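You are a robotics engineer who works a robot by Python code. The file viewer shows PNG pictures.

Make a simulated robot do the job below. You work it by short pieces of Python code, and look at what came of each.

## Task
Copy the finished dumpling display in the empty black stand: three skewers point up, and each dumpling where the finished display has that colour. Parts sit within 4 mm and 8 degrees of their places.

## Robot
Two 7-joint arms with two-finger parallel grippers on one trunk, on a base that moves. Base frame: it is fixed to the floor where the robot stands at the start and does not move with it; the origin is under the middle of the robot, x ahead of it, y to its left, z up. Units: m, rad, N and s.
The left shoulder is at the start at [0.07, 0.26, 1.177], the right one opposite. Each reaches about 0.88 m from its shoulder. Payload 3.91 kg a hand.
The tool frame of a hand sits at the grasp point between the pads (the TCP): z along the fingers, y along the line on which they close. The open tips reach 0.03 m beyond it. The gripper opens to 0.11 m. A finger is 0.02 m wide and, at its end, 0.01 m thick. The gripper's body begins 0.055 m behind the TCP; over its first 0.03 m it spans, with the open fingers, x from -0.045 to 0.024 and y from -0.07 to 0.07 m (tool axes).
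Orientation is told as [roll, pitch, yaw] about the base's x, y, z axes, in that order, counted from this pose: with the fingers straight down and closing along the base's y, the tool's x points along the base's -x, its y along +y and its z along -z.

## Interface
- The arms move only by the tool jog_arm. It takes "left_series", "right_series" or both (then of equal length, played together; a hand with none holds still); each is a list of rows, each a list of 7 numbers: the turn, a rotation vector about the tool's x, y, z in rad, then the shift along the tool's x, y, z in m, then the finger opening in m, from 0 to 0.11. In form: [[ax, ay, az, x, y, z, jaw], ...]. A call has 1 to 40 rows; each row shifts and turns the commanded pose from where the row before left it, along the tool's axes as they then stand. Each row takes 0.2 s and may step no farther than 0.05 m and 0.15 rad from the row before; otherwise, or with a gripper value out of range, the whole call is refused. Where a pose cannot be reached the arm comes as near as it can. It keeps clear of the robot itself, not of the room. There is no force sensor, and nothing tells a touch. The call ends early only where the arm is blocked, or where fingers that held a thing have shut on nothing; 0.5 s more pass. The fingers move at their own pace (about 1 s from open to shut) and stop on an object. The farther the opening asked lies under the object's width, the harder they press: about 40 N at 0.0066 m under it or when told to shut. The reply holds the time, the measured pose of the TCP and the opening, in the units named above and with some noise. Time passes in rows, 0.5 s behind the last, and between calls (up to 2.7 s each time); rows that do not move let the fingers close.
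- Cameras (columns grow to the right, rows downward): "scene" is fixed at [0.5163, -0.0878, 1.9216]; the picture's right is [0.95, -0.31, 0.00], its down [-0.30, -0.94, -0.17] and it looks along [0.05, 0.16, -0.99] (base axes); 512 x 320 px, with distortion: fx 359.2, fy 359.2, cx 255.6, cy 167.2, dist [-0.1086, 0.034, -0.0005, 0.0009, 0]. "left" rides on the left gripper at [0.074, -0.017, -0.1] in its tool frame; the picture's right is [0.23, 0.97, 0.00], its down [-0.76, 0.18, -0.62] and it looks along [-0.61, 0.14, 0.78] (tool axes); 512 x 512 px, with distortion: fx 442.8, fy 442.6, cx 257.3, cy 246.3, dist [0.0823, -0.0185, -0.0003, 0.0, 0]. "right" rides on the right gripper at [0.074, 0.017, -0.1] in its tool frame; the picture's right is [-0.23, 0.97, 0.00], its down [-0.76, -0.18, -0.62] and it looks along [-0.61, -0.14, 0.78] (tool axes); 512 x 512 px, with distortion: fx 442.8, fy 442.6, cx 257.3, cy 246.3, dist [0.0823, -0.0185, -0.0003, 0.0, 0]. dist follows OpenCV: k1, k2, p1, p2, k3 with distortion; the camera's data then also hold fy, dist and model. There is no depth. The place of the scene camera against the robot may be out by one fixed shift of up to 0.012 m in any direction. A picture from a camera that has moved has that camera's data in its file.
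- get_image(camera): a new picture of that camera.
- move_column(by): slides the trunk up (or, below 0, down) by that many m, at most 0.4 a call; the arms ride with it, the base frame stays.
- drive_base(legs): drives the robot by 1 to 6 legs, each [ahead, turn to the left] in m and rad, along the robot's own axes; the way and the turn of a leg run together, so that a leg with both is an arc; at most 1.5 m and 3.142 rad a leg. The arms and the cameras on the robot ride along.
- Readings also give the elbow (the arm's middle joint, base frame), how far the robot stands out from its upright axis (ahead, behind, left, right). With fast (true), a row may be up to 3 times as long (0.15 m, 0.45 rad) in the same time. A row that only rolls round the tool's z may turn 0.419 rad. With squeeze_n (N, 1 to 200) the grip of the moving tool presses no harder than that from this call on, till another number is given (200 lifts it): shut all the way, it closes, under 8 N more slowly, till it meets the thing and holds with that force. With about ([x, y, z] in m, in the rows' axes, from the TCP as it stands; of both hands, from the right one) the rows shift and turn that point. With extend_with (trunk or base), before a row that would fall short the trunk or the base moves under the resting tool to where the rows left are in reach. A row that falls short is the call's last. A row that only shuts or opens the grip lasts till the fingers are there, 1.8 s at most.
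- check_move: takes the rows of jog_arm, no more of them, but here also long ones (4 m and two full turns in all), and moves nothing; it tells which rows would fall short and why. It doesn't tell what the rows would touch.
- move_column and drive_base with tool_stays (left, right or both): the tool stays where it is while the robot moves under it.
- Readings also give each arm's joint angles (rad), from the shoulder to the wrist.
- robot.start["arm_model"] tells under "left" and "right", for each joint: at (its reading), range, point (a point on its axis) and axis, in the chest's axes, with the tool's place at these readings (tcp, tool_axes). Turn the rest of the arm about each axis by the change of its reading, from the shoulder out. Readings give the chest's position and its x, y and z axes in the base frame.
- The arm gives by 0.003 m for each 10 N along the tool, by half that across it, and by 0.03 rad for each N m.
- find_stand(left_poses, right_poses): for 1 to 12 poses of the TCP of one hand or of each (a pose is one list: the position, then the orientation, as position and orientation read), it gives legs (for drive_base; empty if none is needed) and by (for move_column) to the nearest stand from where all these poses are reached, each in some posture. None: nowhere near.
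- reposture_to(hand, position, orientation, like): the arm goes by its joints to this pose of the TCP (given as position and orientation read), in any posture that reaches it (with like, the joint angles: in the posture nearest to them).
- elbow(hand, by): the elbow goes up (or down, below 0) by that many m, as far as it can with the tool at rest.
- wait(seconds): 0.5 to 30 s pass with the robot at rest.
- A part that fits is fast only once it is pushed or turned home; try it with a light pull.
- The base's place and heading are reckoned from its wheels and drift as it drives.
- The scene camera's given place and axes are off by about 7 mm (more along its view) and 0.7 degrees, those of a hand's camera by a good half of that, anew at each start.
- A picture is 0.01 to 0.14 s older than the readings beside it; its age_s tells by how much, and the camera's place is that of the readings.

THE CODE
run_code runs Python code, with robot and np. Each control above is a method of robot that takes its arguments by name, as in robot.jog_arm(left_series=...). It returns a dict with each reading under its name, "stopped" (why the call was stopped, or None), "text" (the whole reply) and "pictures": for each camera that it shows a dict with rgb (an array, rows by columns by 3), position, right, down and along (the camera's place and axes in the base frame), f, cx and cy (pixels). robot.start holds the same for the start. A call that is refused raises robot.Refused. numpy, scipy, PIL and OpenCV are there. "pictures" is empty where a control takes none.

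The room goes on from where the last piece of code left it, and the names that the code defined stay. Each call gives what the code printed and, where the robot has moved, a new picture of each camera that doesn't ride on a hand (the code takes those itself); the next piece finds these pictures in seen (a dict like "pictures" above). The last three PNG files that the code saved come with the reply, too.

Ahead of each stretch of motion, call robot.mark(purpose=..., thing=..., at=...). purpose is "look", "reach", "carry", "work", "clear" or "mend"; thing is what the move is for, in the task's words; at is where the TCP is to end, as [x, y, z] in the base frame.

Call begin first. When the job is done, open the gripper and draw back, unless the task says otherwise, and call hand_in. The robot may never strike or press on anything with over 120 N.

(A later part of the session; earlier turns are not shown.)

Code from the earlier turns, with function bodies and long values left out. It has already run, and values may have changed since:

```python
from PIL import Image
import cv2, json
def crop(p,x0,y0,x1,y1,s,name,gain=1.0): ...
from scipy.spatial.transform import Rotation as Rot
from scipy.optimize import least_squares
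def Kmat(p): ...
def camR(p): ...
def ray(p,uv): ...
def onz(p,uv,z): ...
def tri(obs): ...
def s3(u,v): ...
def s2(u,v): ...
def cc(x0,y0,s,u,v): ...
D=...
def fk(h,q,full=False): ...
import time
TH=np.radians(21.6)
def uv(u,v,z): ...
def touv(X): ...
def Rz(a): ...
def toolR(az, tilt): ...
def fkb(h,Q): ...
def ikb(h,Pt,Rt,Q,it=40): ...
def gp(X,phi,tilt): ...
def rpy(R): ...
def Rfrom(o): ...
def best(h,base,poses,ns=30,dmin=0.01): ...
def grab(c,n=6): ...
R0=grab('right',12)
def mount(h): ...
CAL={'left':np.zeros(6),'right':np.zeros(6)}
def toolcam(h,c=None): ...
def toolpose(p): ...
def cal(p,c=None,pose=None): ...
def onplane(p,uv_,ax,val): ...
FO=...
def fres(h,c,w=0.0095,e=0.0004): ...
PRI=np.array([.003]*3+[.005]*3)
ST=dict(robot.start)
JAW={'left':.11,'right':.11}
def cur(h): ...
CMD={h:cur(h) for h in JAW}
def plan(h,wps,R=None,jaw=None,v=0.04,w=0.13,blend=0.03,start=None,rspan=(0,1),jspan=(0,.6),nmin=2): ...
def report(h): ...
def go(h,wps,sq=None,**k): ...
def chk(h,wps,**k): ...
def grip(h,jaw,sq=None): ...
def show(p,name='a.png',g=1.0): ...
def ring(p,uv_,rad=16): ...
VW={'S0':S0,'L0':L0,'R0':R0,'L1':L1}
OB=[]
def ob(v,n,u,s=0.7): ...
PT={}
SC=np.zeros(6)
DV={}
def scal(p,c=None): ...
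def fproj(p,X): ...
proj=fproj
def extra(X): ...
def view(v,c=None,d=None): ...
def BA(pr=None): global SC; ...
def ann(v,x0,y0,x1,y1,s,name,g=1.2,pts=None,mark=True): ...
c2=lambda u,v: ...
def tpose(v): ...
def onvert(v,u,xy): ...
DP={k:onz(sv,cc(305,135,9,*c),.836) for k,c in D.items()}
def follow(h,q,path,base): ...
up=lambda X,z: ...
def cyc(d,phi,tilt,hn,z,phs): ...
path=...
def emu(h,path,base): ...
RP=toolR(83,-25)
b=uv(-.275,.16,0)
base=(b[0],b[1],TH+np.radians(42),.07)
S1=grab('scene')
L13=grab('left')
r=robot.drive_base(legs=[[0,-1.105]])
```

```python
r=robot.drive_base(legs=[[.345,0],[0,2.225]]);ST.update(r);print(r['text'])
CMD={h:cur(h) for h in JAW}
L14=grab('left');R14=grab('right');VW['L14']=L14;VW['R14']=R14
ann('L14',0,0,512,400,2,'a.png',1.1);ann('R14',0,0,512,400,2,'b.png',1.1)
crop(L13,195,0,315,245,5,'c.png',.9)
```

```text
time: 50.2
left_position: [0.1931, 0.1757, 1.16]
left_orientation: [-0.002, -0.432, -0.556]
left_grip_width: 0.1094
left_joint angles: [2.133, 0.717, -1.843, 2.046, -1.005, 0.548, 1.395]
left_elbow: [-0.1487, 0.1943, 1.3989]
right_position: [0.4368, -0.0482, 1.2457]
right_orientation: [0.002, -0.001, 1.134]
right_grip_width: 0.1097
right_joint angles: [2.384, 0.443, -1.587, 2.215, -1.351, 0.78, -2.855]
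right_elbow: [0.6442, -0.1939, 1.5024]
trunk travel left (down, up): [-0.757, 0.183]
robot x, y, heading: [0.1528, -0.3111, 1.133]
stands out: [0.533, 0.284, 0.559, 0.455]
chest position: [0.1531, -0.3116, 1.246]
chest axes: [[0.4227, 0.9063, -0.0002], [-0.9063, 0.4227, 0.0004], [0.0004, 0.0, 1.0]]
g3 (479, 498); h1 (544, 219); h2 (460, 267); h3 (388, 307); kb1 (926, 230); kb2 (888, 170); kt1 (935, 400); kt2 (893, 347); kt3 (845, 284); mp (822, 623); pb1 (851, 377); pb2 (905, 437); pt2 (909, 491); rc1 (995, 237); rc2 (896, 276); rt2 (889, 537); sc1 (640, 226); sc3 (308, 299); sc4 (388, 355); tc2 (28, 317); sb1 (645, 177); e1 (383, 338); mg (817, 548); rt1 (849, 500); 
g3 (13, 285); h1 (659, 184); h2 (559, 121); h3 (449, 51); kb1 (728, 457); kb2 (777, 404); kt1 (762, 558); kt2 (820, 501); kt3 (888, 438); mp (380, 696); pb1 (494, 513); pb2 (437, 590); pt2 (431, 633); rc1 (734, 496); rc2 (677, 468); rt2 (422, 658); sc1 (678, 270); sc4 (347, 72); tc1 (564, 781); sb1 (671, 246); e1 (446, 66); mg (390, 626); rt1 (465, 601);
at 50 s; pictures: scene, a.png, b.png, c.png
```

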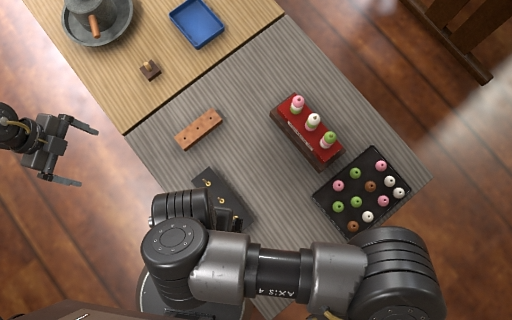

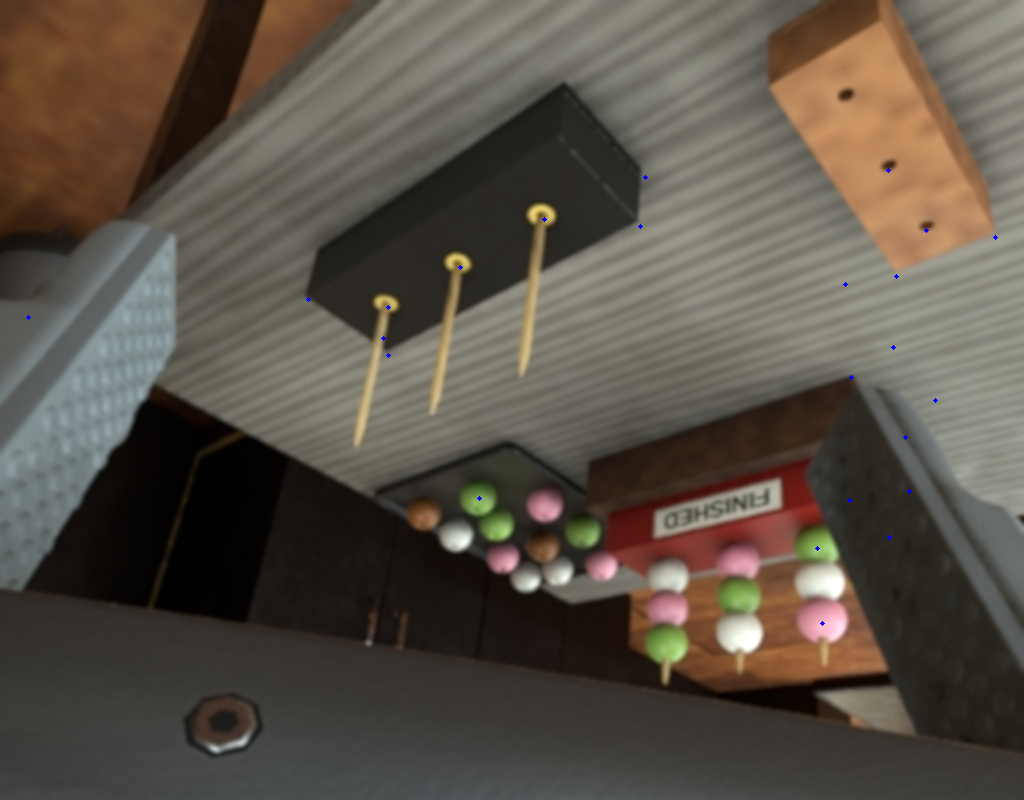

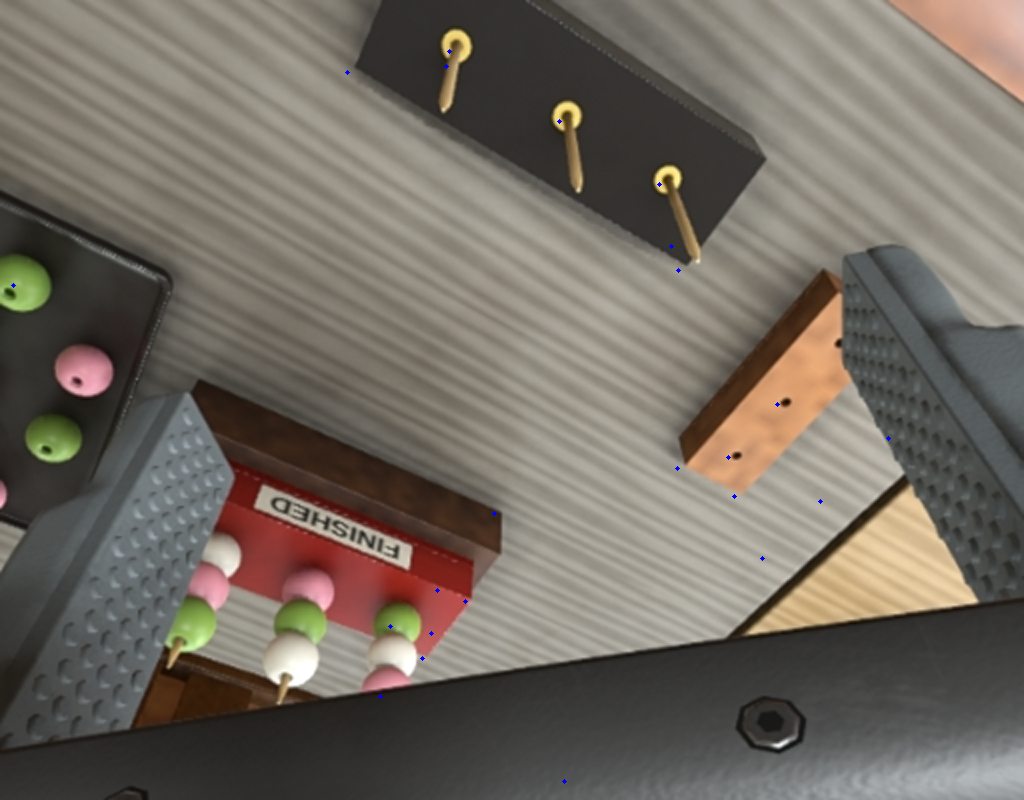

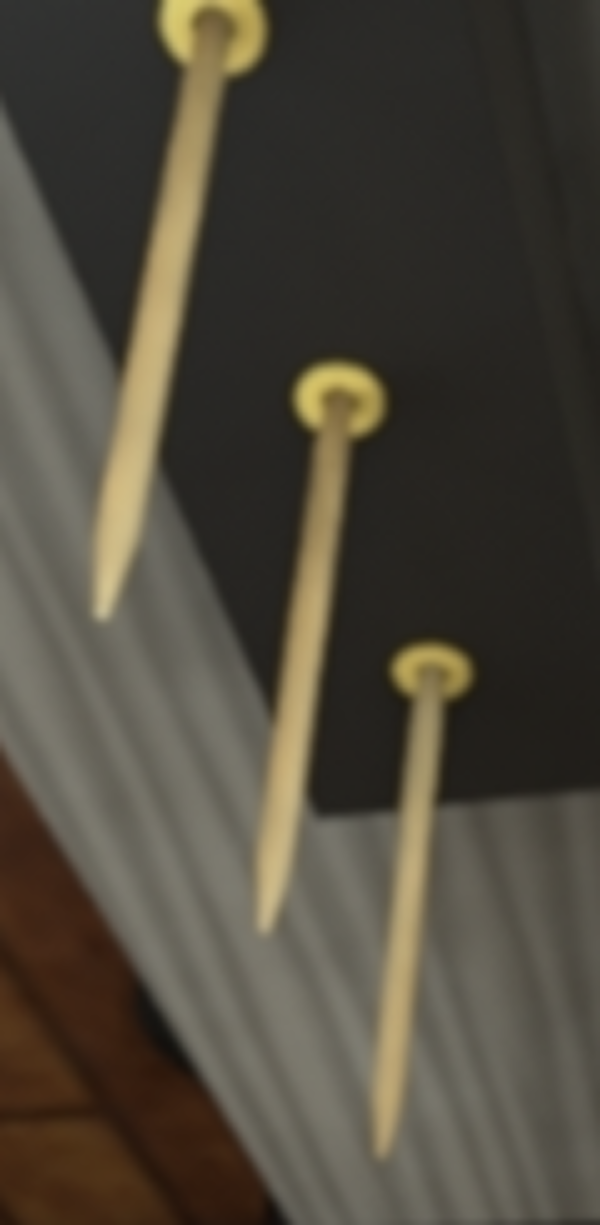

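```python
c=lambda u,v:cc(195,0,5,u,v)
for n,u in [('h1',(213,25)),('h2',(339,400)),('h3',(431,672)),('t1',(103,610)),('t2',(265,927)),('t3',(382,1152))]: ob('L13',n,c(*u),.4)
ob('R10','t3',cc(340,50,5,364,603),.4);ob('R10','t2',cc(340,50,5,799,369),.4);ob('R10','h3',cc(340,50,5,220,337),.3);ob('R10','h2',cc(340,50,5,555,134),.3)
crop(L14,150,80,330,235,6,'a.png',1.1);crop(R14,170,0,390,145,5,'b.png',1.1);crop(R14,0,115,130,245,7,'c.png',1.2)
```

```text
at 50 s; pictures: a.png, b.png, c.png
```

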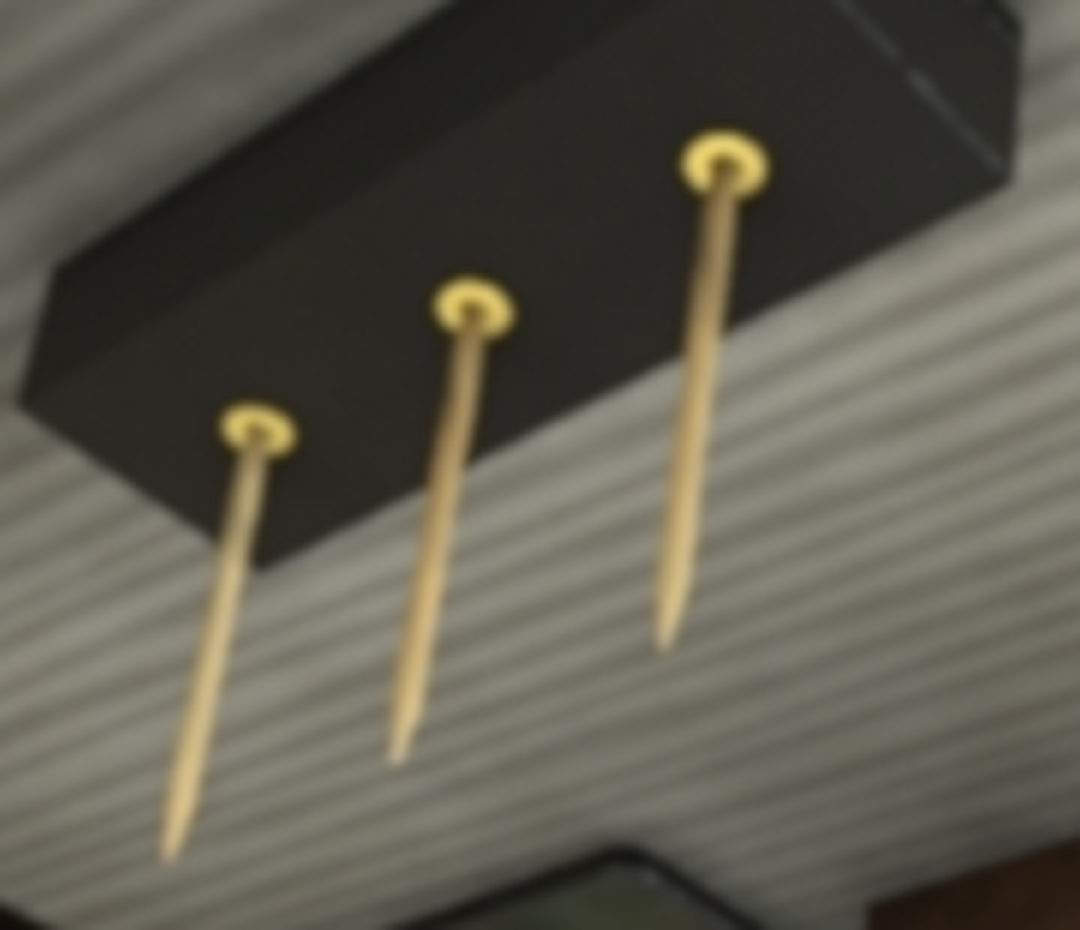

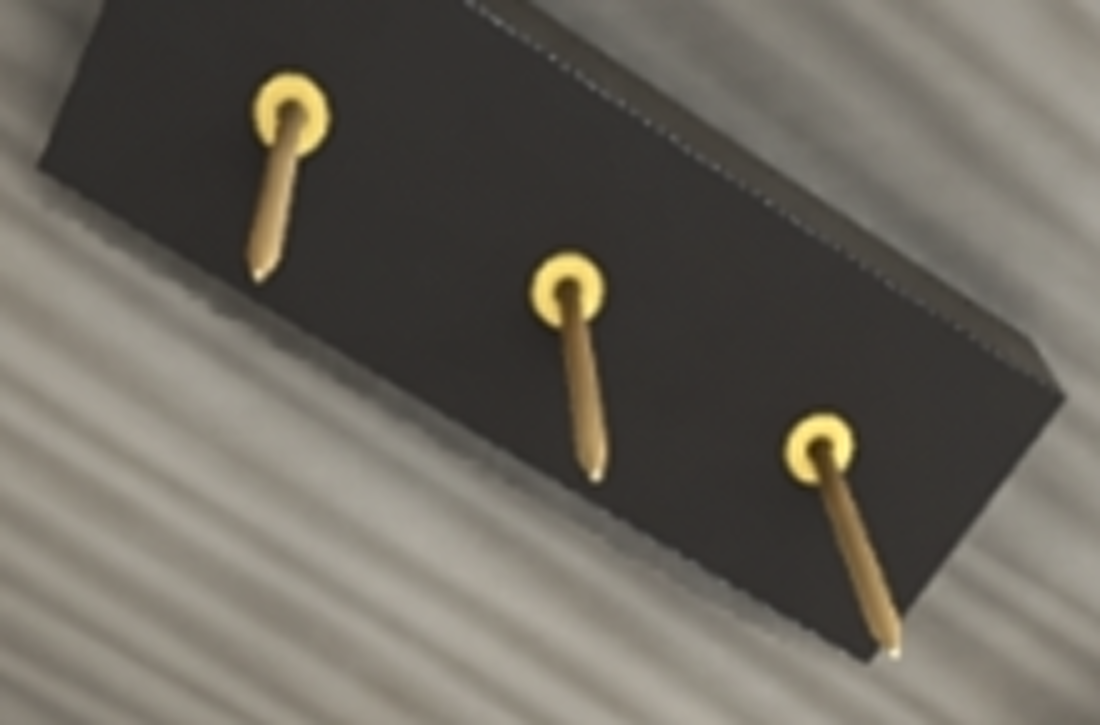

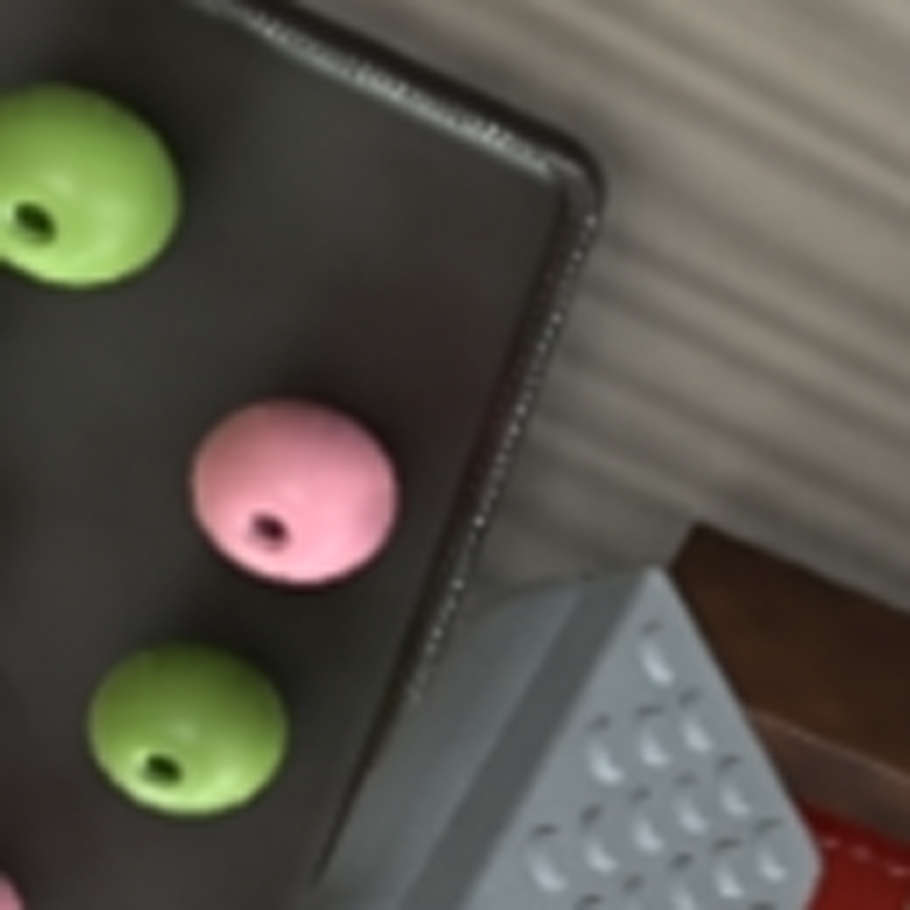

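```python
c=lambda u,v:cc(150,80,6,u,v)
for n,u in [('h1',(725,165)),('h2',(474,308)),('h3',(258,430)),('t1',(665,645)),('t2',(397,759)),('t3',(170,855))]: ob('L14',n,c(*u),.35)
for n,u in [('sc1',(1013,184)),('sc3',(16,406)),('sc4',(258,576))]: ob('L14',n,c(*u),.8)
ob('L14','kb1',s2(927,226));ob('L14','kb2',s2(889,165));ob('L14','mp',s2(822,620));ob('L14','g3',s2(478,498));ob('L14','p1',s2(545,505));ob('L14','g1',s2(582,532));ob('L14','w3',s2(455,536));ob('L14','p2',s2(601,566));ob('L14','w2',s2(526,578));ob('L14','w1',s2(558,571));ob('L14','p3',s2(503,558));ob('L14','g2',s2(496,525))
c=lambda u,v:cc(170,0,5,u,v)
for n,u in [('h1',(819,449)),('h2',(568,290)),('h3',(291,114)),('t1',(893,651)),('t2',(596,474)),('t3',(258,274))]: ob('R14',n,c(*u),.25)
for n,u in [('sc1',(869,665)),('sc4',(36,164))]: ob('R14',n,c(*u),.8)
ob('R14','kb1',s2(736,455));ob('R14','kb2',s2(785,402));ob('R14','pb1',s2(501,510))
c=lambda u,v:cc(0,115,7,u,v)
for n,u in [('g3t',(33,219)),('p1t',(268,529)),('g1t',(161,769)),('p1',(295,491)),('g1',(188,729))]: ob('R14',n,c(*u),.4)
DT={'p1':(306,451),'g1':(462,337),'p2':(697,270),'w1':(776,411),'w2':(858,516),'p3':(717,586),'g2':(473,598),'g3':(306,642),'w3':(575,733)}
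for k,u in DT.items():
    ob('S0',k+'t',cc(305,135,9,*u),.2);PT[k+'t']=DP[k]+[0,0,.014];PT[k]=DP[k].copy()
    if k!='g3': ob('S0',k,cc(305,135,9,*D[k]),.2)
OLD=[v for v in VW if v not in('L14','R14')];OD=np.zeros(3)
extra0=extra
def extra(X):
    r=extra0(X)
    for k in DT: r+=list((X[k+'t']-X[k]-[0,0,.0142])/np.array([.0002,.0002,.0005]))+[(X[k][2]-X['g3'][2])/.0002]
    r+=[(X[a][2]-X['t2'][2])/.0005 for a in ['t1','t3']]
    return r
view0=view
def view(v,c=None,d=None,od=None):
    q=view0(v,c,d)
    if v in OLD or q['cam']=='scene':
        od=OD if od is None else od;cs,sn=np.cos(od[2]),np.sin(od[2]);R=np.array([[cs,-sn,0],[sn,cs,0],[0,0,1]]);q['position']=R@q['position']+[od[0],od[1],0]
        for k in ['right','down','along']: q[k]=R@q[k]
    return q
def BA(pr=None):
    global SC,OD
    names=sorted({o[1] for o in OB});hv=[v for v in VW if VW[v]['cam']!='scene' and any(o[0]==v for o in OB)]
    for n in names:
        if n not in PT:
            o=[(view(a),u) for a,m,u,s in OB if m==n];PT[n]=tri(o)[0] if len(o)>1 else onz(*o[0],.87)
    x0=np.r_[CAL['left'],CAL['right'],SC,OD,np.concatenate([DV.get(v,np.zeros(6)) for v in hv]),np.concatenate([PT[n] for n in names])];k=21+6*len(hv)
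    G={v:[o for o in OB if o[0]==v] for v in VW};G={v:(np.array([names.index(o[1]) for o in g]),np.array([o[2] for o in g]),np.array([o[3] for o in g])) for v,g in G.items() if g}
    memo={}
    def mm(key,fn):
        if key not in memo: memo[key]=fn()
        return memo[key]
    def f(x):
        X=x[k:].reshape(-1,3);r=[];C={'left':x[:6],'right':x[6:12],'scene':x[12:18]}
        for v,(i,u,s) in G.items():
            d=x[21+6*hv.index(v):][:6] if v in hv else np.zeros(6);c=C[VW[v]['cam']]
            r.append(((proj(mm((v,c.tobytes(),d.tobytes(),x[18:21].tobytes()),lambda:view(v,c,d,x[18:21])),X[i])-u)/s[:,None]).ravel())
        r+=[mm((h,C[h].tobytes()),lambda:fres(h,C[h],.0095,.0002)) for h in('left','right')]
        r+=[x[:6]/PRI,x[6:12]/PRI,x[12:18]/np.array([.008,.008,.012,.009,.009,.009]),x[18:21]/.02,(x[21:k].reshape(-1,6)/np.array([.0005]*3+[.0013]*3)).ravel(),extra(dict(zip(names,X)))]
        return np.concatenate(r)
    s=least_squares(f,x0,x_scale=.001,loss='soft_l1',f_scale=2,ftol=1e-5);x=s.x
    sd=np.sqrt(np.diag(np.linalg.pinv(s.jac.T@s.jac)))
    CAL['left'],CAL['right'],SC,OD=x[:6],x[6:12],x[12:18],x[18:21]
    for i,v in enumerate(hv): DV[v]=x[21+6*i:][:6]
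    for i,n in enumerate(names):
        PT[n]=x[k+3*i:][:3]
        if pr is None or n in pr: print(n,PT[n],sd[k+3*i:][:3])
    print('cost',round(s.cost,1),'cal',x[:6],x[6:12],x[12:18],OD);j=0
    for v,(i,u,sg) in G.items():
        for a in i:
            if np.abs(s.fun[j:j+2]).max()>2.8: print(' outlier',v,names[a],s.fun[j:j+2])
            j+=2
t0=time.time();BA(['h1','h2','h3','t1','t2','t3','pb1','mp','mg','rt1','rt2']+list(DT));print(time.time()-t0)
print('model tip',onvert(view('L14'),s2(824,664),PT['mp'][:2]))
```

```text
g1 [ 0.8567 -0.0228  0.8392] [0.0015 0.0011 0.0013]
g2 [ 0.8303 -0.1057  0.8392] [0.0015 0.0011 0.0013]
g3 [ 0.7728 -0.1025  0.8392] [0.0013 0.001  0.0013]
h1 [0.4253 0.0754 0.8594] [0.0007 0.0006 0.0006]
h2 [0.4497 0.0153 0.8593] [0.0007 0.0006 0.0006]
h3 [ 0.474  -0.0449  0.8593] [0.0007 0.0006 0.0006]
mg [0.7311 0.1988 0.9231] [0.0016 0.0012 0.0023]
mp [0.7317 0.1992 0.9817] [0.0013 0.001  0.0012]
p1 [ 0.7942 -0.043   0.8392] [0.0014 0.001  0.0013]
p2 [ 0.9408 -0.0256  0.8392] [0.0018 0.0013 0.0013]
p3 [ 0.9099 -0.1274  0.8392] [0.0018 0.0013 0.0013]
pb1 [0.6657 0.2306 0.8188] [0.0012 0.001  0.0014]
rt1 [0.6841 0.223  0.9085] [0.0019 0.0011 0.003 ]
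rt2 [0.7464 0.2492 0.9101] [0.0029 0.0011 0.0026]
t1 [0.4253 0.0748 0.9648] [0.0006 0.0006 0.0005]
t2 [0.4493 0.0153 0.9646] [0.0006 0.0006 0.0005]
t3 [ 0.4742 -0.0449  0.9643] [0.0007 0.0006 0.0005]
w1 [ 0.9496 -0.0783  0.8392] [0.0019 0.0013 0.0013]
w2 [ 0.9639 -0.12    0.8392] [0.002  0.0013 0.0013]
w3 [ 0.8479 -0.1577  0.8392] [0.0016 0.0012 0.0013]
cost 65.0 cal [-0.0019 -0.001   0.0015  0.0049  0.0066 -0.009 ] [ 0.0038  0.0015 -0.0021  0.0018  0.0002 -0.0056] [ 0.0075 -0.0035 -0.0157 -0.0001 -0.0008  0.008 ] [-0.0041 -0.0007  0.0021]
2.4931702613830566
model tip [0.7317 0.1981 1.0136]
at 50 s; pictures: none, as the robot has not moved
```

```python
ROW=np.degrees(np.arctan2(*(PT['h1']-PT['h3'])[[1,0]]))-90;print(ROW)
GT=np.array([-.001,0,.022])
def at(X,R,G=None): return np.array(X)-R@(GT if G is None else G)
fl=lambda p:[round(float(x),4) for x in p]
RG=toolR(ROW+105,26);X=PT['g1']
wp=[uv(.40,.15,1.03),at(X+[0,0,.04],RG)]
t=chk('right',wp+[at(X,RG)],R=RG,rspan=(0,.75),blend=.08)
if 'every row' in t:
    robot.mark(purpose='reach',thing='green dumpling',at=fl(at(X,RG)))
    go('right',wp,R=RG,rspan=(0,.82),blend=.08,jaw=.048,v=.045)
    VW['R15']=grab('right');ann('R15',0,0,512,400,2,'a.png',1.1)
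```

```text
22.043720011593393
24 every row is in reach
right t 55.8 pos [ 0.8595 -0.0285  0.8981] err [-0.0024  0.0013 -0.0013] rot err [ 0.0021 -0.0007 -0.0026] grip 0.0482 
  q [1.639, 1.061, -2.155, 1.234, -0.744, 0.529, -2.316] stopped None chest [0.1529, -0.3115, 1.2455]
g3 (56, 547); p1t (206, 357); p1 (236, 353); g1t (533, 405); g1 (539, 396); p2t (917, 605); p2 (894, 582); w1 (805, 798); g2t (258, 694); g2 (282, 667); g3t (16, 566);
at 56 s; pictures: scene, a.png
```

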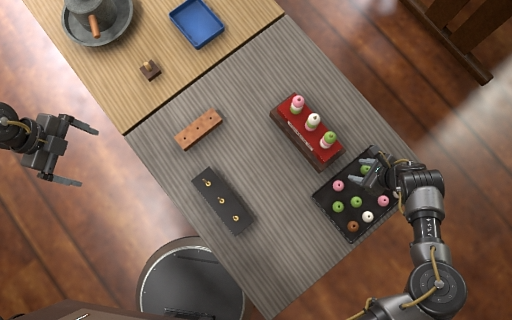

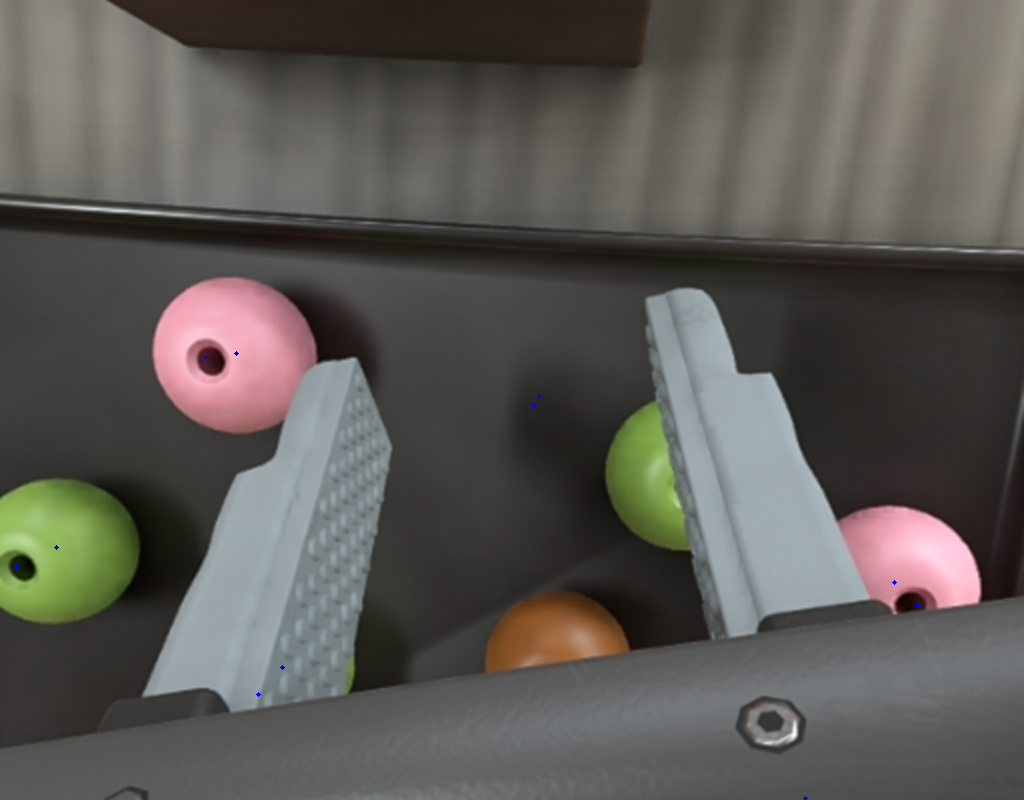

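```python
S2=grab('scene');VW['S2']=S2;VW['L15']=grab('left');Rb=grab('right')
print(np.abs(Rb['rgb']-VW['R15']['rgb'])[190:280,290:350].mean())
ann('S2',305,135,420,250,9,'a.png',1.1);ann('L15',170,200,340,330,6,'b.png',1.3);ann('R15',280,170,380,300,8,'c.png',1.1)
print(onz(view('R15'),s2(683,475),.839),PT['g1'])
```

```text
1.2342798353909465
g3 (297, 645); p1t (308, 450); p1 (299, 455); g1t (463, 337); g1 (452, 343); p2t (698, 270); p2 (684, 277); w1t (777, 411); w1 (761, 417); w2t (859, 517); w2 (843, 521); p3t (718, 587); p3 (704, 591); g2t (473, 598); g2 (462, 602); g3t (306, 642); w3t (576, 733); w3 (563, 735); 
g3 (414, 295); p1t (609, 354); p1 (613, 314); g1t (725, 434); g1 (728, 396); p2t (782, 534); p2 (784, 498); w1t (648, 549); w1 (651, 513); w2t (553, 567); w2 (557, 532); p3t (485, 511); p3 (489, 475); g2t (463, 414); g2 (468, 375); g3t (408, 334); w3t (341, 443); w3 (346, 406); t2 (274, 36); t3 (46, 134); 

[ 0.8914 -0.0245  0.839 ] [ 0.8567 -0.0228  0.8392]
at 56 s; pictures: a.png, b.png, c.png
```

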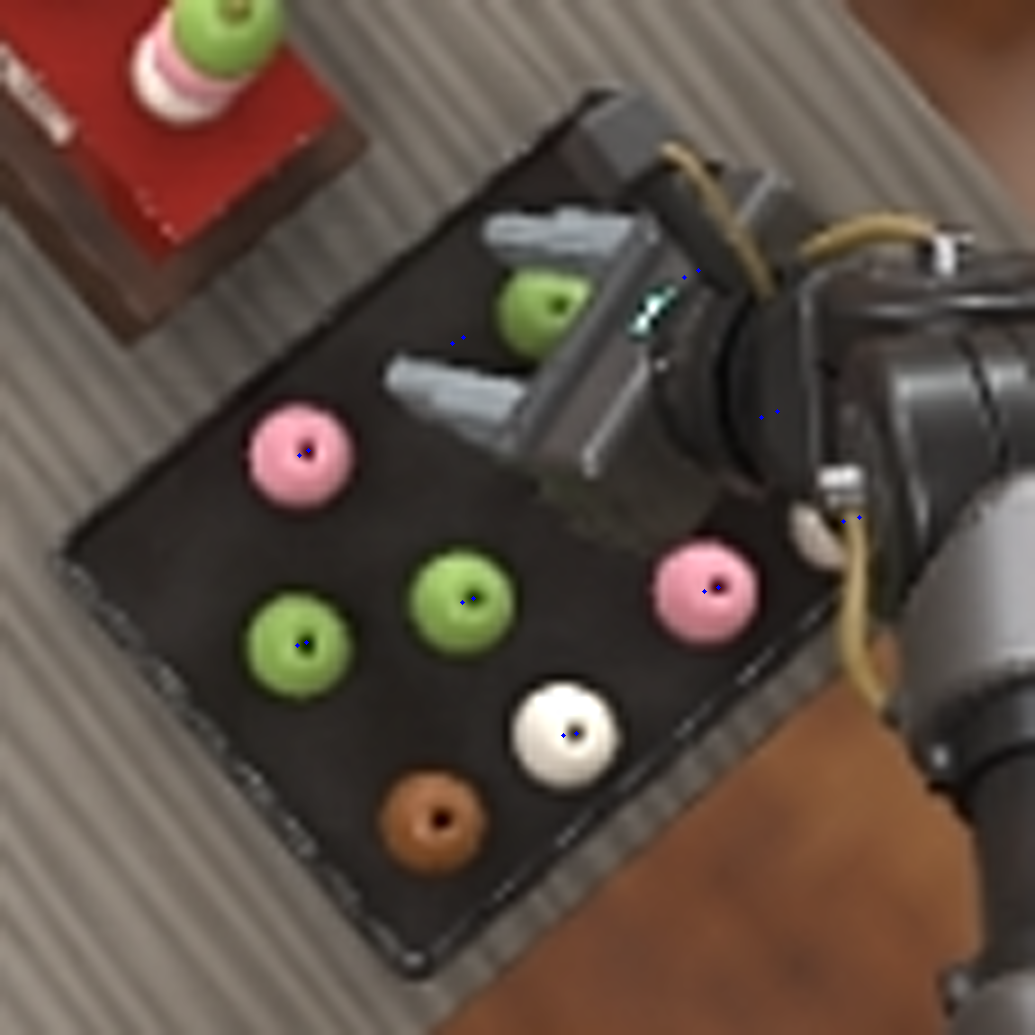

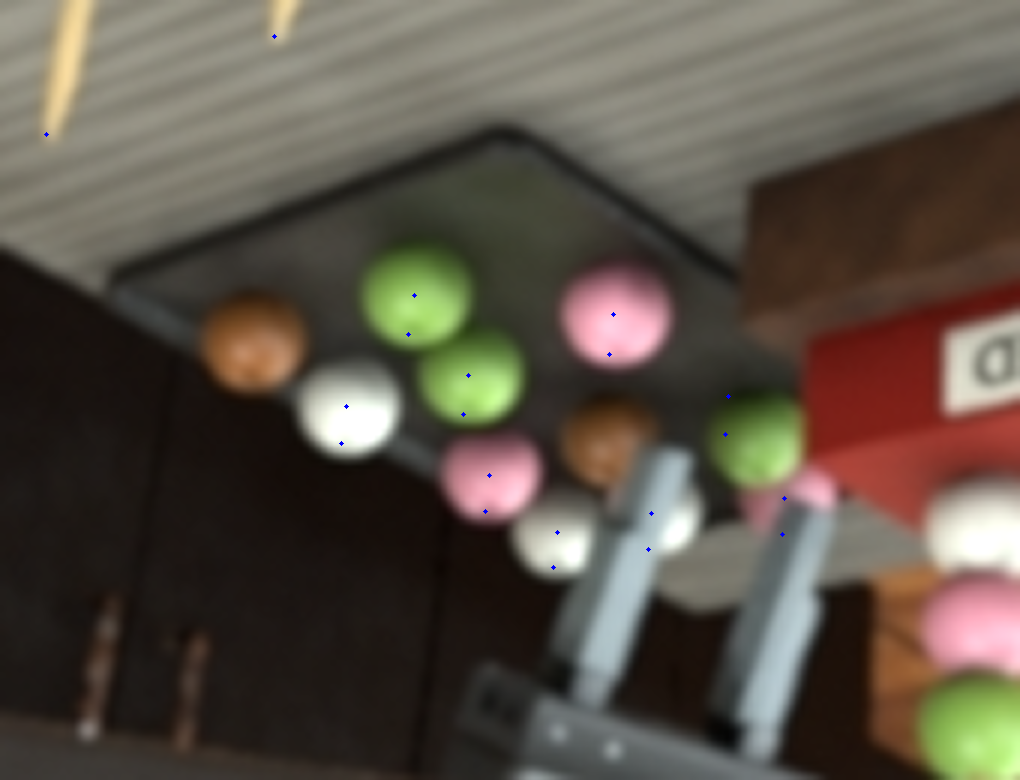

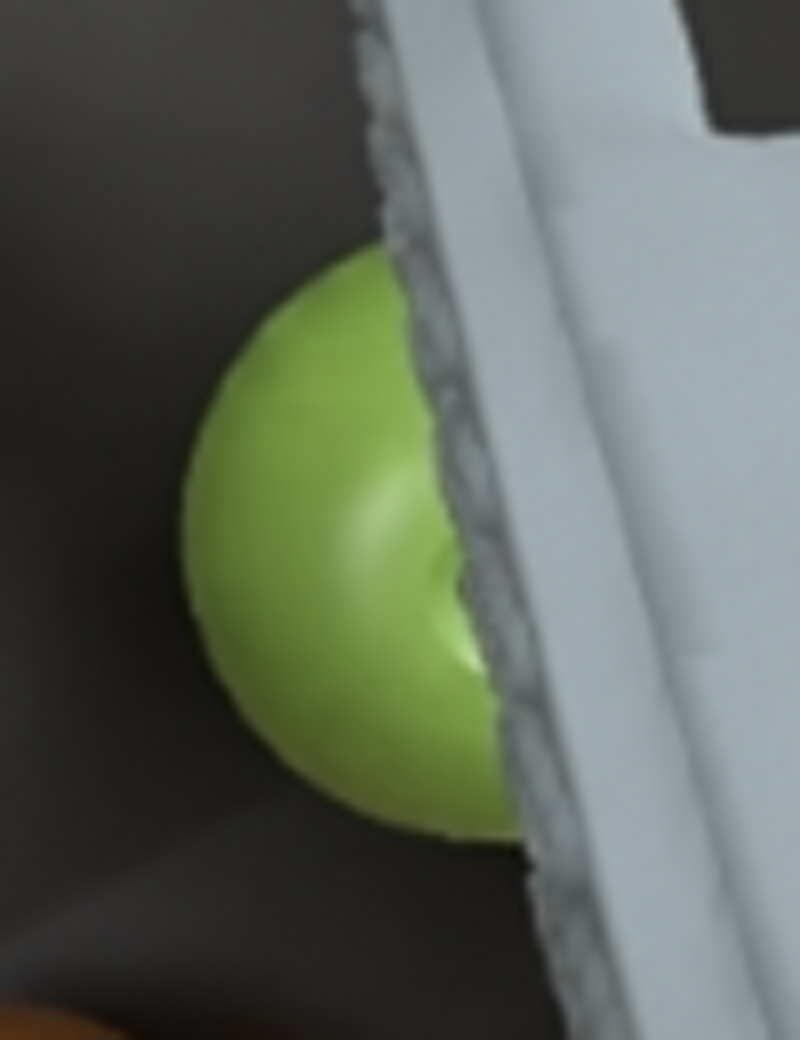

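```python
from scipy.ndimage import map_coordinates
AX=np.array([.0173,.0173,.0155])
def sil(v,X,n=72,ax=None,Rw=np.eye(3)):
    ax=AX if ax is None else ax;o=(Rw.T@(v['position']-X))/ax;d=np.linalg.norm(o);e=o/d
    a=np.cross(e,Rw.T@v['down']);a/=np.linalg.norm(a);b=np.cross(e,a);t=np.linspace(0,2*np.pi,n,endpoint=False)[:,None]
    return proj(v,X+((e/d+np.sqrt(1-1/d**2)*(a*np.cos(t)+b*np.sin(t)))*ax)@Rw.T)
def fitsil(v,X,mode='tray',free_size=False,name=None):
    # edge points of the outline whose outside is dark (tray/stand); fits x,y at the given z
    X=np.array(X,float);g=v['rgb'].max(2);sc=1.
    for win in (9,4,3):
        S=sil(v,X,ax=AX*sc);c=S.mean(0);N=(S-c)/np.linalg.norm(S-c,axis=1,keepdims=True);ts=np.arange(-win-3,win+3.01,.25);E=[];I=[]
        for i in range(len(S)):
            q=S[i]+ts[:,None]*N[i]
            if q.min()<0 or q.max()>511: continue
            pr=map_coordinates(g,[q[:,1],q[:,0]],order=1);gr=pr[:-4]-pr[4:];j=10+np.argmax(gr[10:-10]);inn,out=pr[max(j+2-10,0)],pr[min(j+2+10,len(pr)-1)]
            if inn-out>18 and out<.62*inn: E.append(q[j+2]);I.append(i)
        E=np.array(E)
        f=lambda x:((sil(v,np.r_[x[:2],X[2]],ax=AX*x[2])[I]-E)*N[I]).sum(1)
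        s=least_squares(lambda x:np.r_[f(x),(x[2]-1)/(.1 if free_size else .002)],np.r_[X[:2],sc],x_scale=[.001,.001,.05],loss='cauchy',f_scale=.7);X[:2]=s.x[:2];sc=s.x[2]
    r=f(s.x);print(name,'fit',X,'size',round(sc,3),'inl',int((np.abs(r)<1).sum()),'/',len(r));return X
def draw(v,Xs,x0,y0,x1,y1,s,name,g=1.1,pts=()):
    a=np.clip(v['rgb']*g,0,255).astype(np.uint8)[y0:y1,x0:x1];im=np.ascontiguousarray(cv2.resize(a,None,fx=s,fy=s,interpolation=cv2.INTER_CUBIC))
    t=np.linspace(0,2*np.pi,12,endpoint=False);Q=[]
    for X in Xs: Q+=list(sil(v,X,36))+list(proj(v,X+np.c_[.0045*np.cos(t),.0045*np.sin(t),0*t+.0145]))
    for X in pts: Q+=list(proj(v,X))
    for u in Q: cv2.circle(im,(int(round((u[0]-x0+.5)*s-.5)),int(round((u[1]-y0+.5)*s-.5))),2,(0,0,255),-1)
    Image.fromarray(im).save(name)
v=view('R15')
F={k:fitsil(v,PT[k],free_size=True,name=k) for k in ['p1','g3']}
G1=fitsil(v,[.8914,-.0245,.8392],name='g1');P2=fitsil(v,PT['p2'],name='p2')
print({k:F[k]-PT[k] for k in F},P2-PT['p2'],onz(view('S2'),cc(305,135,9,560,304),.8535))
draw(v,[F['p1'],F['g3'],G1,P2],0,120,512,330,3,'a.png')
crop(v,65,130,215,235,8,'b.png',1.0)
```

```text
p1 fit [ 0.7947 -0.0437  0.8392] size 0.954 inl 61 / 61
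g3 fit [ 0.7737 -0.1027  0.8392] size 0.951 inl 47 / 51
g1 fit [ 0.8921 -0.0234  0.8392] size 1.0 inl 24 / 32
p2 fit [ 0.9401 -0.0273  0.8392] size 1.0 inl 26 / 27
{'p1': array([ 0.0005, -0.0006,  0.    ]), 'g3': array([ 0.0009, -0.0002,  0.    ])} [-0.0007 -0.0017  0.    ] [ 0.8916 -0.0224  0.8535]
at 56 s; pictures: a.png, b.png
```

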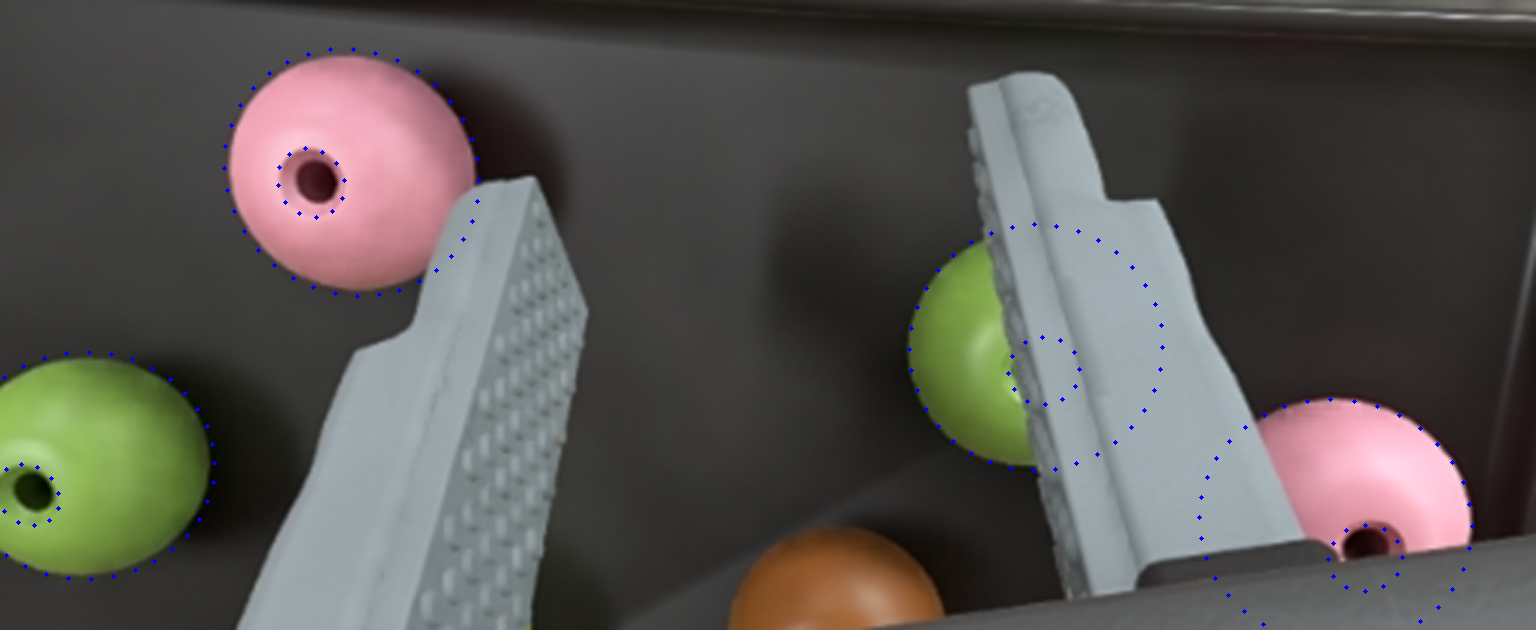

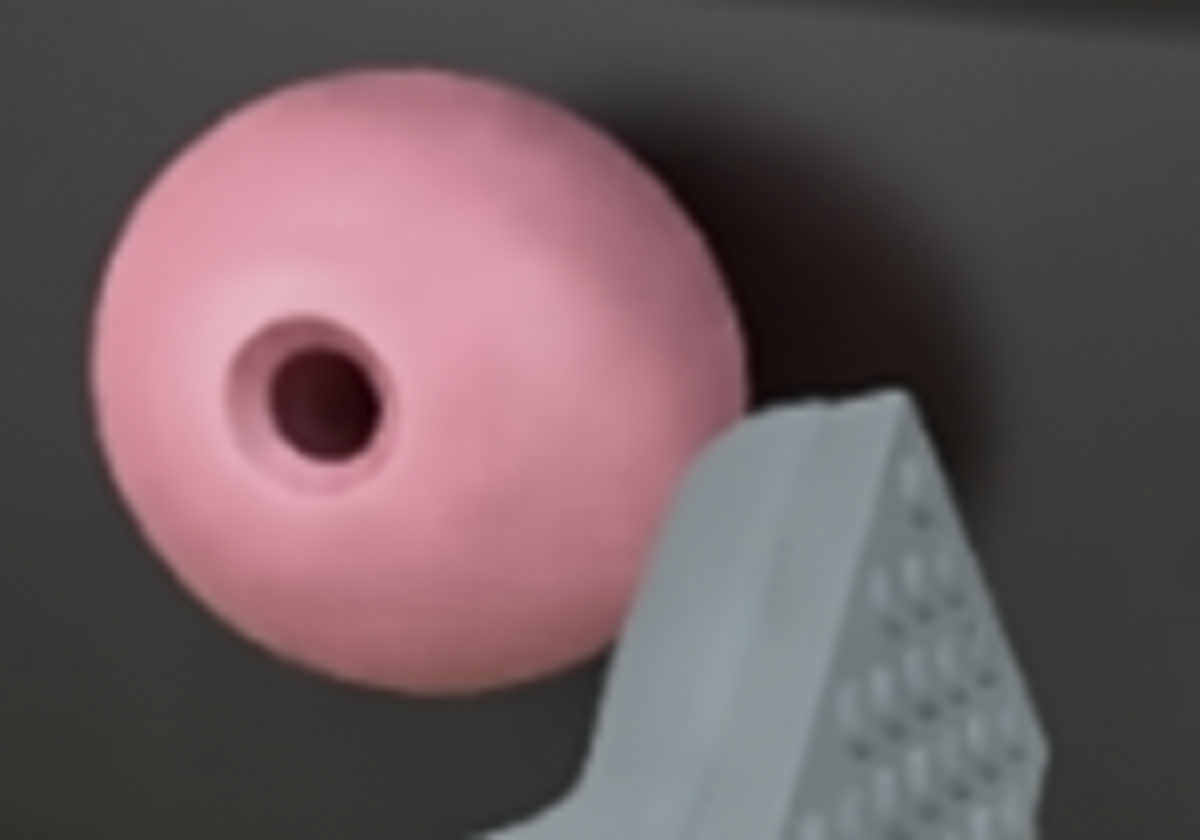

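```python
AX=np.array([.0165,.0165,.0152])
def sync(h,vn,gain=1.,rg=.5):
    T,R=toolpose(VW[vn]);p,R2=cur(h);pm=(T+p)/2;Rm=Rot.from_matrix([R,R2]).mean().as_matrix();pc,Rc=CMD[h]
    CMD[h]=(pc+gain*(pm-pc),Rot.from_rotvec(rg*Rot.from_matrix(Rm@Rc.T).as_rotvec()).as_matrix()@Rc)
ob('R15','p1t',cc(65,130,8,311,404),.3);ob('R15','p1',proj(v,F['p1'])[0],.3);ob('R15','g3',proj(v,F['g3'])[0],.4)
P2=fitsil(v,PT['p2'],name='p2');ob('R15','p2',proj(v,P2)[0],.8)
G1=fitsil(v,G1,name='g1');ug=proj(v,G1)[0]
FO['right']+=[((1,-1,.0482),cc(65,130,8,908,387)),((-1,-1,.0482),cc(65,130,8,1052,750)),((1,1,.0482),cc(0,120,3,967,88))]
BA(['p1','g3','t1','t2','t3']);G1=onz(view('R15'),ug,PT['p1'][2]);print(G1)
sync('right','R15')
RG=toolR(ROW+110,26);tg=at(G1+[0,0,.0005],RG)
robot.mark(purpose='reach',thing='green dumpling',at=fl(tg))
go('right',[tg+[0,0,.038],tg],R=RG,rspan=(0,.5),blend=.01,jaw=.044,v=.02)
VW['R16']=grab('right');v=view('R16');G1b=fitsil(v,G1,free_size=True,name='g1');T,R=toolpose(VW['R16']);print('in tool',R.T@(G1b-T))
draw(v,[G1b],130,110,400,330,4,'a.png')
```

```text
p2 fit [ 0.9401 -0.0264  0.8392] size 1.0 inl 28 / 29
g1 fit [ 0.8913 -0.0239  0.8392] size 1.0 inl 33 / 33
g3 [ 0.7731 -0.1032  0.8383] [0.0005 0.0006 0.0008]
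p1 [ 0.7943 -0.0437  0.8383] [0.0005 0.0005 0.0008]
t1 [0.4252 0.0746 0.9647] [0.0005 0.0004 0.0004]
t2 [0.4491 0.0151 0.9645] [0.0005 0.0004 0.0004]
t3 [ 0.4739 -0.0451  0.9641] [0.0005 0.0004 0.0004]
cost 67.9 cal [-0.0019 -0.0009  0.0015  0.0054  0.0072 -0.0087] [ 0.0036  0.0017 -0.0022  0.002   0.001  -0.0047] [ 0.0089 -0.0028 -0.0152 -0.001   0.0005  0.0077] [-0.0043 -0.0007  0.0016]
[ 0.8915 -0.024   0.8383]
right t 57.3 pos [ 0.8991 -0.0311  0.859 ] err [ 0.0017 -0.0007 -0.    ] rot err [0.0019 0.0042 0.0059] grip 0.0442 
  q [1.497, 0.922, -2.229, 0.876, -0.661, 0.784, -2.482] stopped None chest [0.1529, -0.3114, 1.2455]
g1 fit [ 0.8918 -0.0256  0.8383] size 1.012 inl 61 / 61
in tool [-0.0012 -0.0008  0.0252]
at 57 s; pictures: scene, a.png
```

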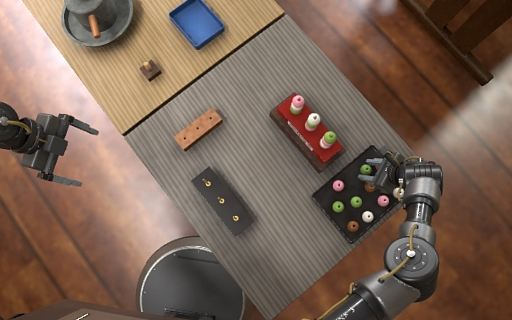

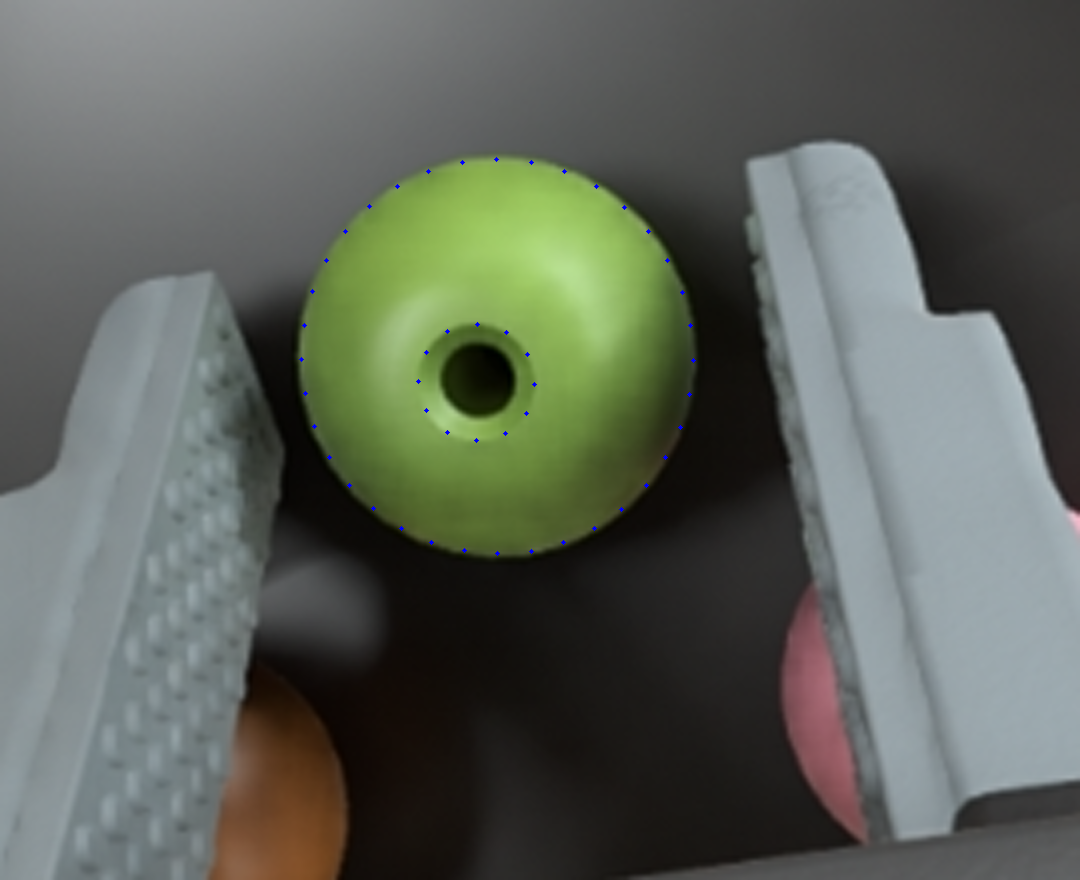

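```python
def close(h,shift,sq=12):
    p,R=CMD[h];rows=[]
    if np.linalg.norm(shift)>.0005: rows.append([0,0,0]+[float(x) for x in R.T@shift]+[JAW[h]]);CMD[h]=(p+shift,R)
    r=robot.jog_arm(**{h+'_series':rows+[[0,0,0,0,0,0,0.]]},squeeze_n=sq);ST.update(r);JAW[h]=0.;report(h)
close('right',np.array([0,0,-.0015]))
VW['R17']=grab('right');v=view('R17');G1c=fitsil(v,G1b,free_size=True,name='g1');T,R=toolpose(VW['R17']);GH=R.T@(G1c-T);print('in tool',GH,T)
draw(v,[G1c],130,110,400,330,4,'a.png')
RS=toolR(ROW+180,26);tg=at(PT['t1']+[0,0,.0147+.008],RS,GH);p=CMD['right'][0]
wp=[up(p,.97),uv(.33,.18,1.035),up(tg,1.035),tg]
t=chk('right',wp+[tg-[0,0,.115]],R=RS,rspan=(.15,.75),blend=.05)
if 'every row' in t and .028<ST['right_grip_width']<.036:
    robot.mark(purpose='carry',thing='green dumpling',at=fl(tg-[0,0,.113]))
    go('right',wp,R=RS,rspan=(.15,.9),blend=.05,v=.045)
    VW['R18']=grab('right');VW['L18']=grab('left');T,R=toolpose(VW['R18']);X=T+R@GH;print('dumpling-tip',X-PT['t1'])
    ann('R18',0,0,512,400,2,'b.png',1.1);draw(view('L18'),[X],200,150,320,260,8,'c.png',pts=[PT['t1'],PT['t2']])
```

```text
right t 58.8 pos [ 0.9006 -0.0316  0.8575] err [ 0.0032 -0.0012 -0.    ] rot err [0.0019 0.0042 0.0059] grip 0.0305 
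  q [1.492, 0.92, -2.229, 0.867, -0.658, 0.787, -2.48] stopped None chest [0.1529, -0.3117, 1.2455]
g1 fit [ 0.8919 -0.025   0.8383] size 1.0 inl 37 / 38
in tool [ 0.0004 -0.0004  0.0225] [ 0.8991 -0.0324  0.8583]
21 every row is in reach
right t 62.6 pos [0.4352 0.0783 1.0079] err [ 0.0007 -0.0004  0.0004] rot err [-0.0003  0.0055  0.0034] grip 0.0305 
  q [1.833, 0.36, -2.0, 1.731, -0.932, 0.574, -2.51] stopped None chest [0.1533, -0.3116, 1.2458]
dumpling-tip [ 0.0006 -0.0008  0.0226]
h1 (558, 350); h2 (356, 389); h3 (163, 425); sc1 (705, 438); sc3 (16, 341); sc4 (79, 546); sb1 (697, 422); e1 (125, 439); t1 (525, 384); t2 (210, 443);
at 63 s; pictures: scene, a.png, b.png, c.png
```

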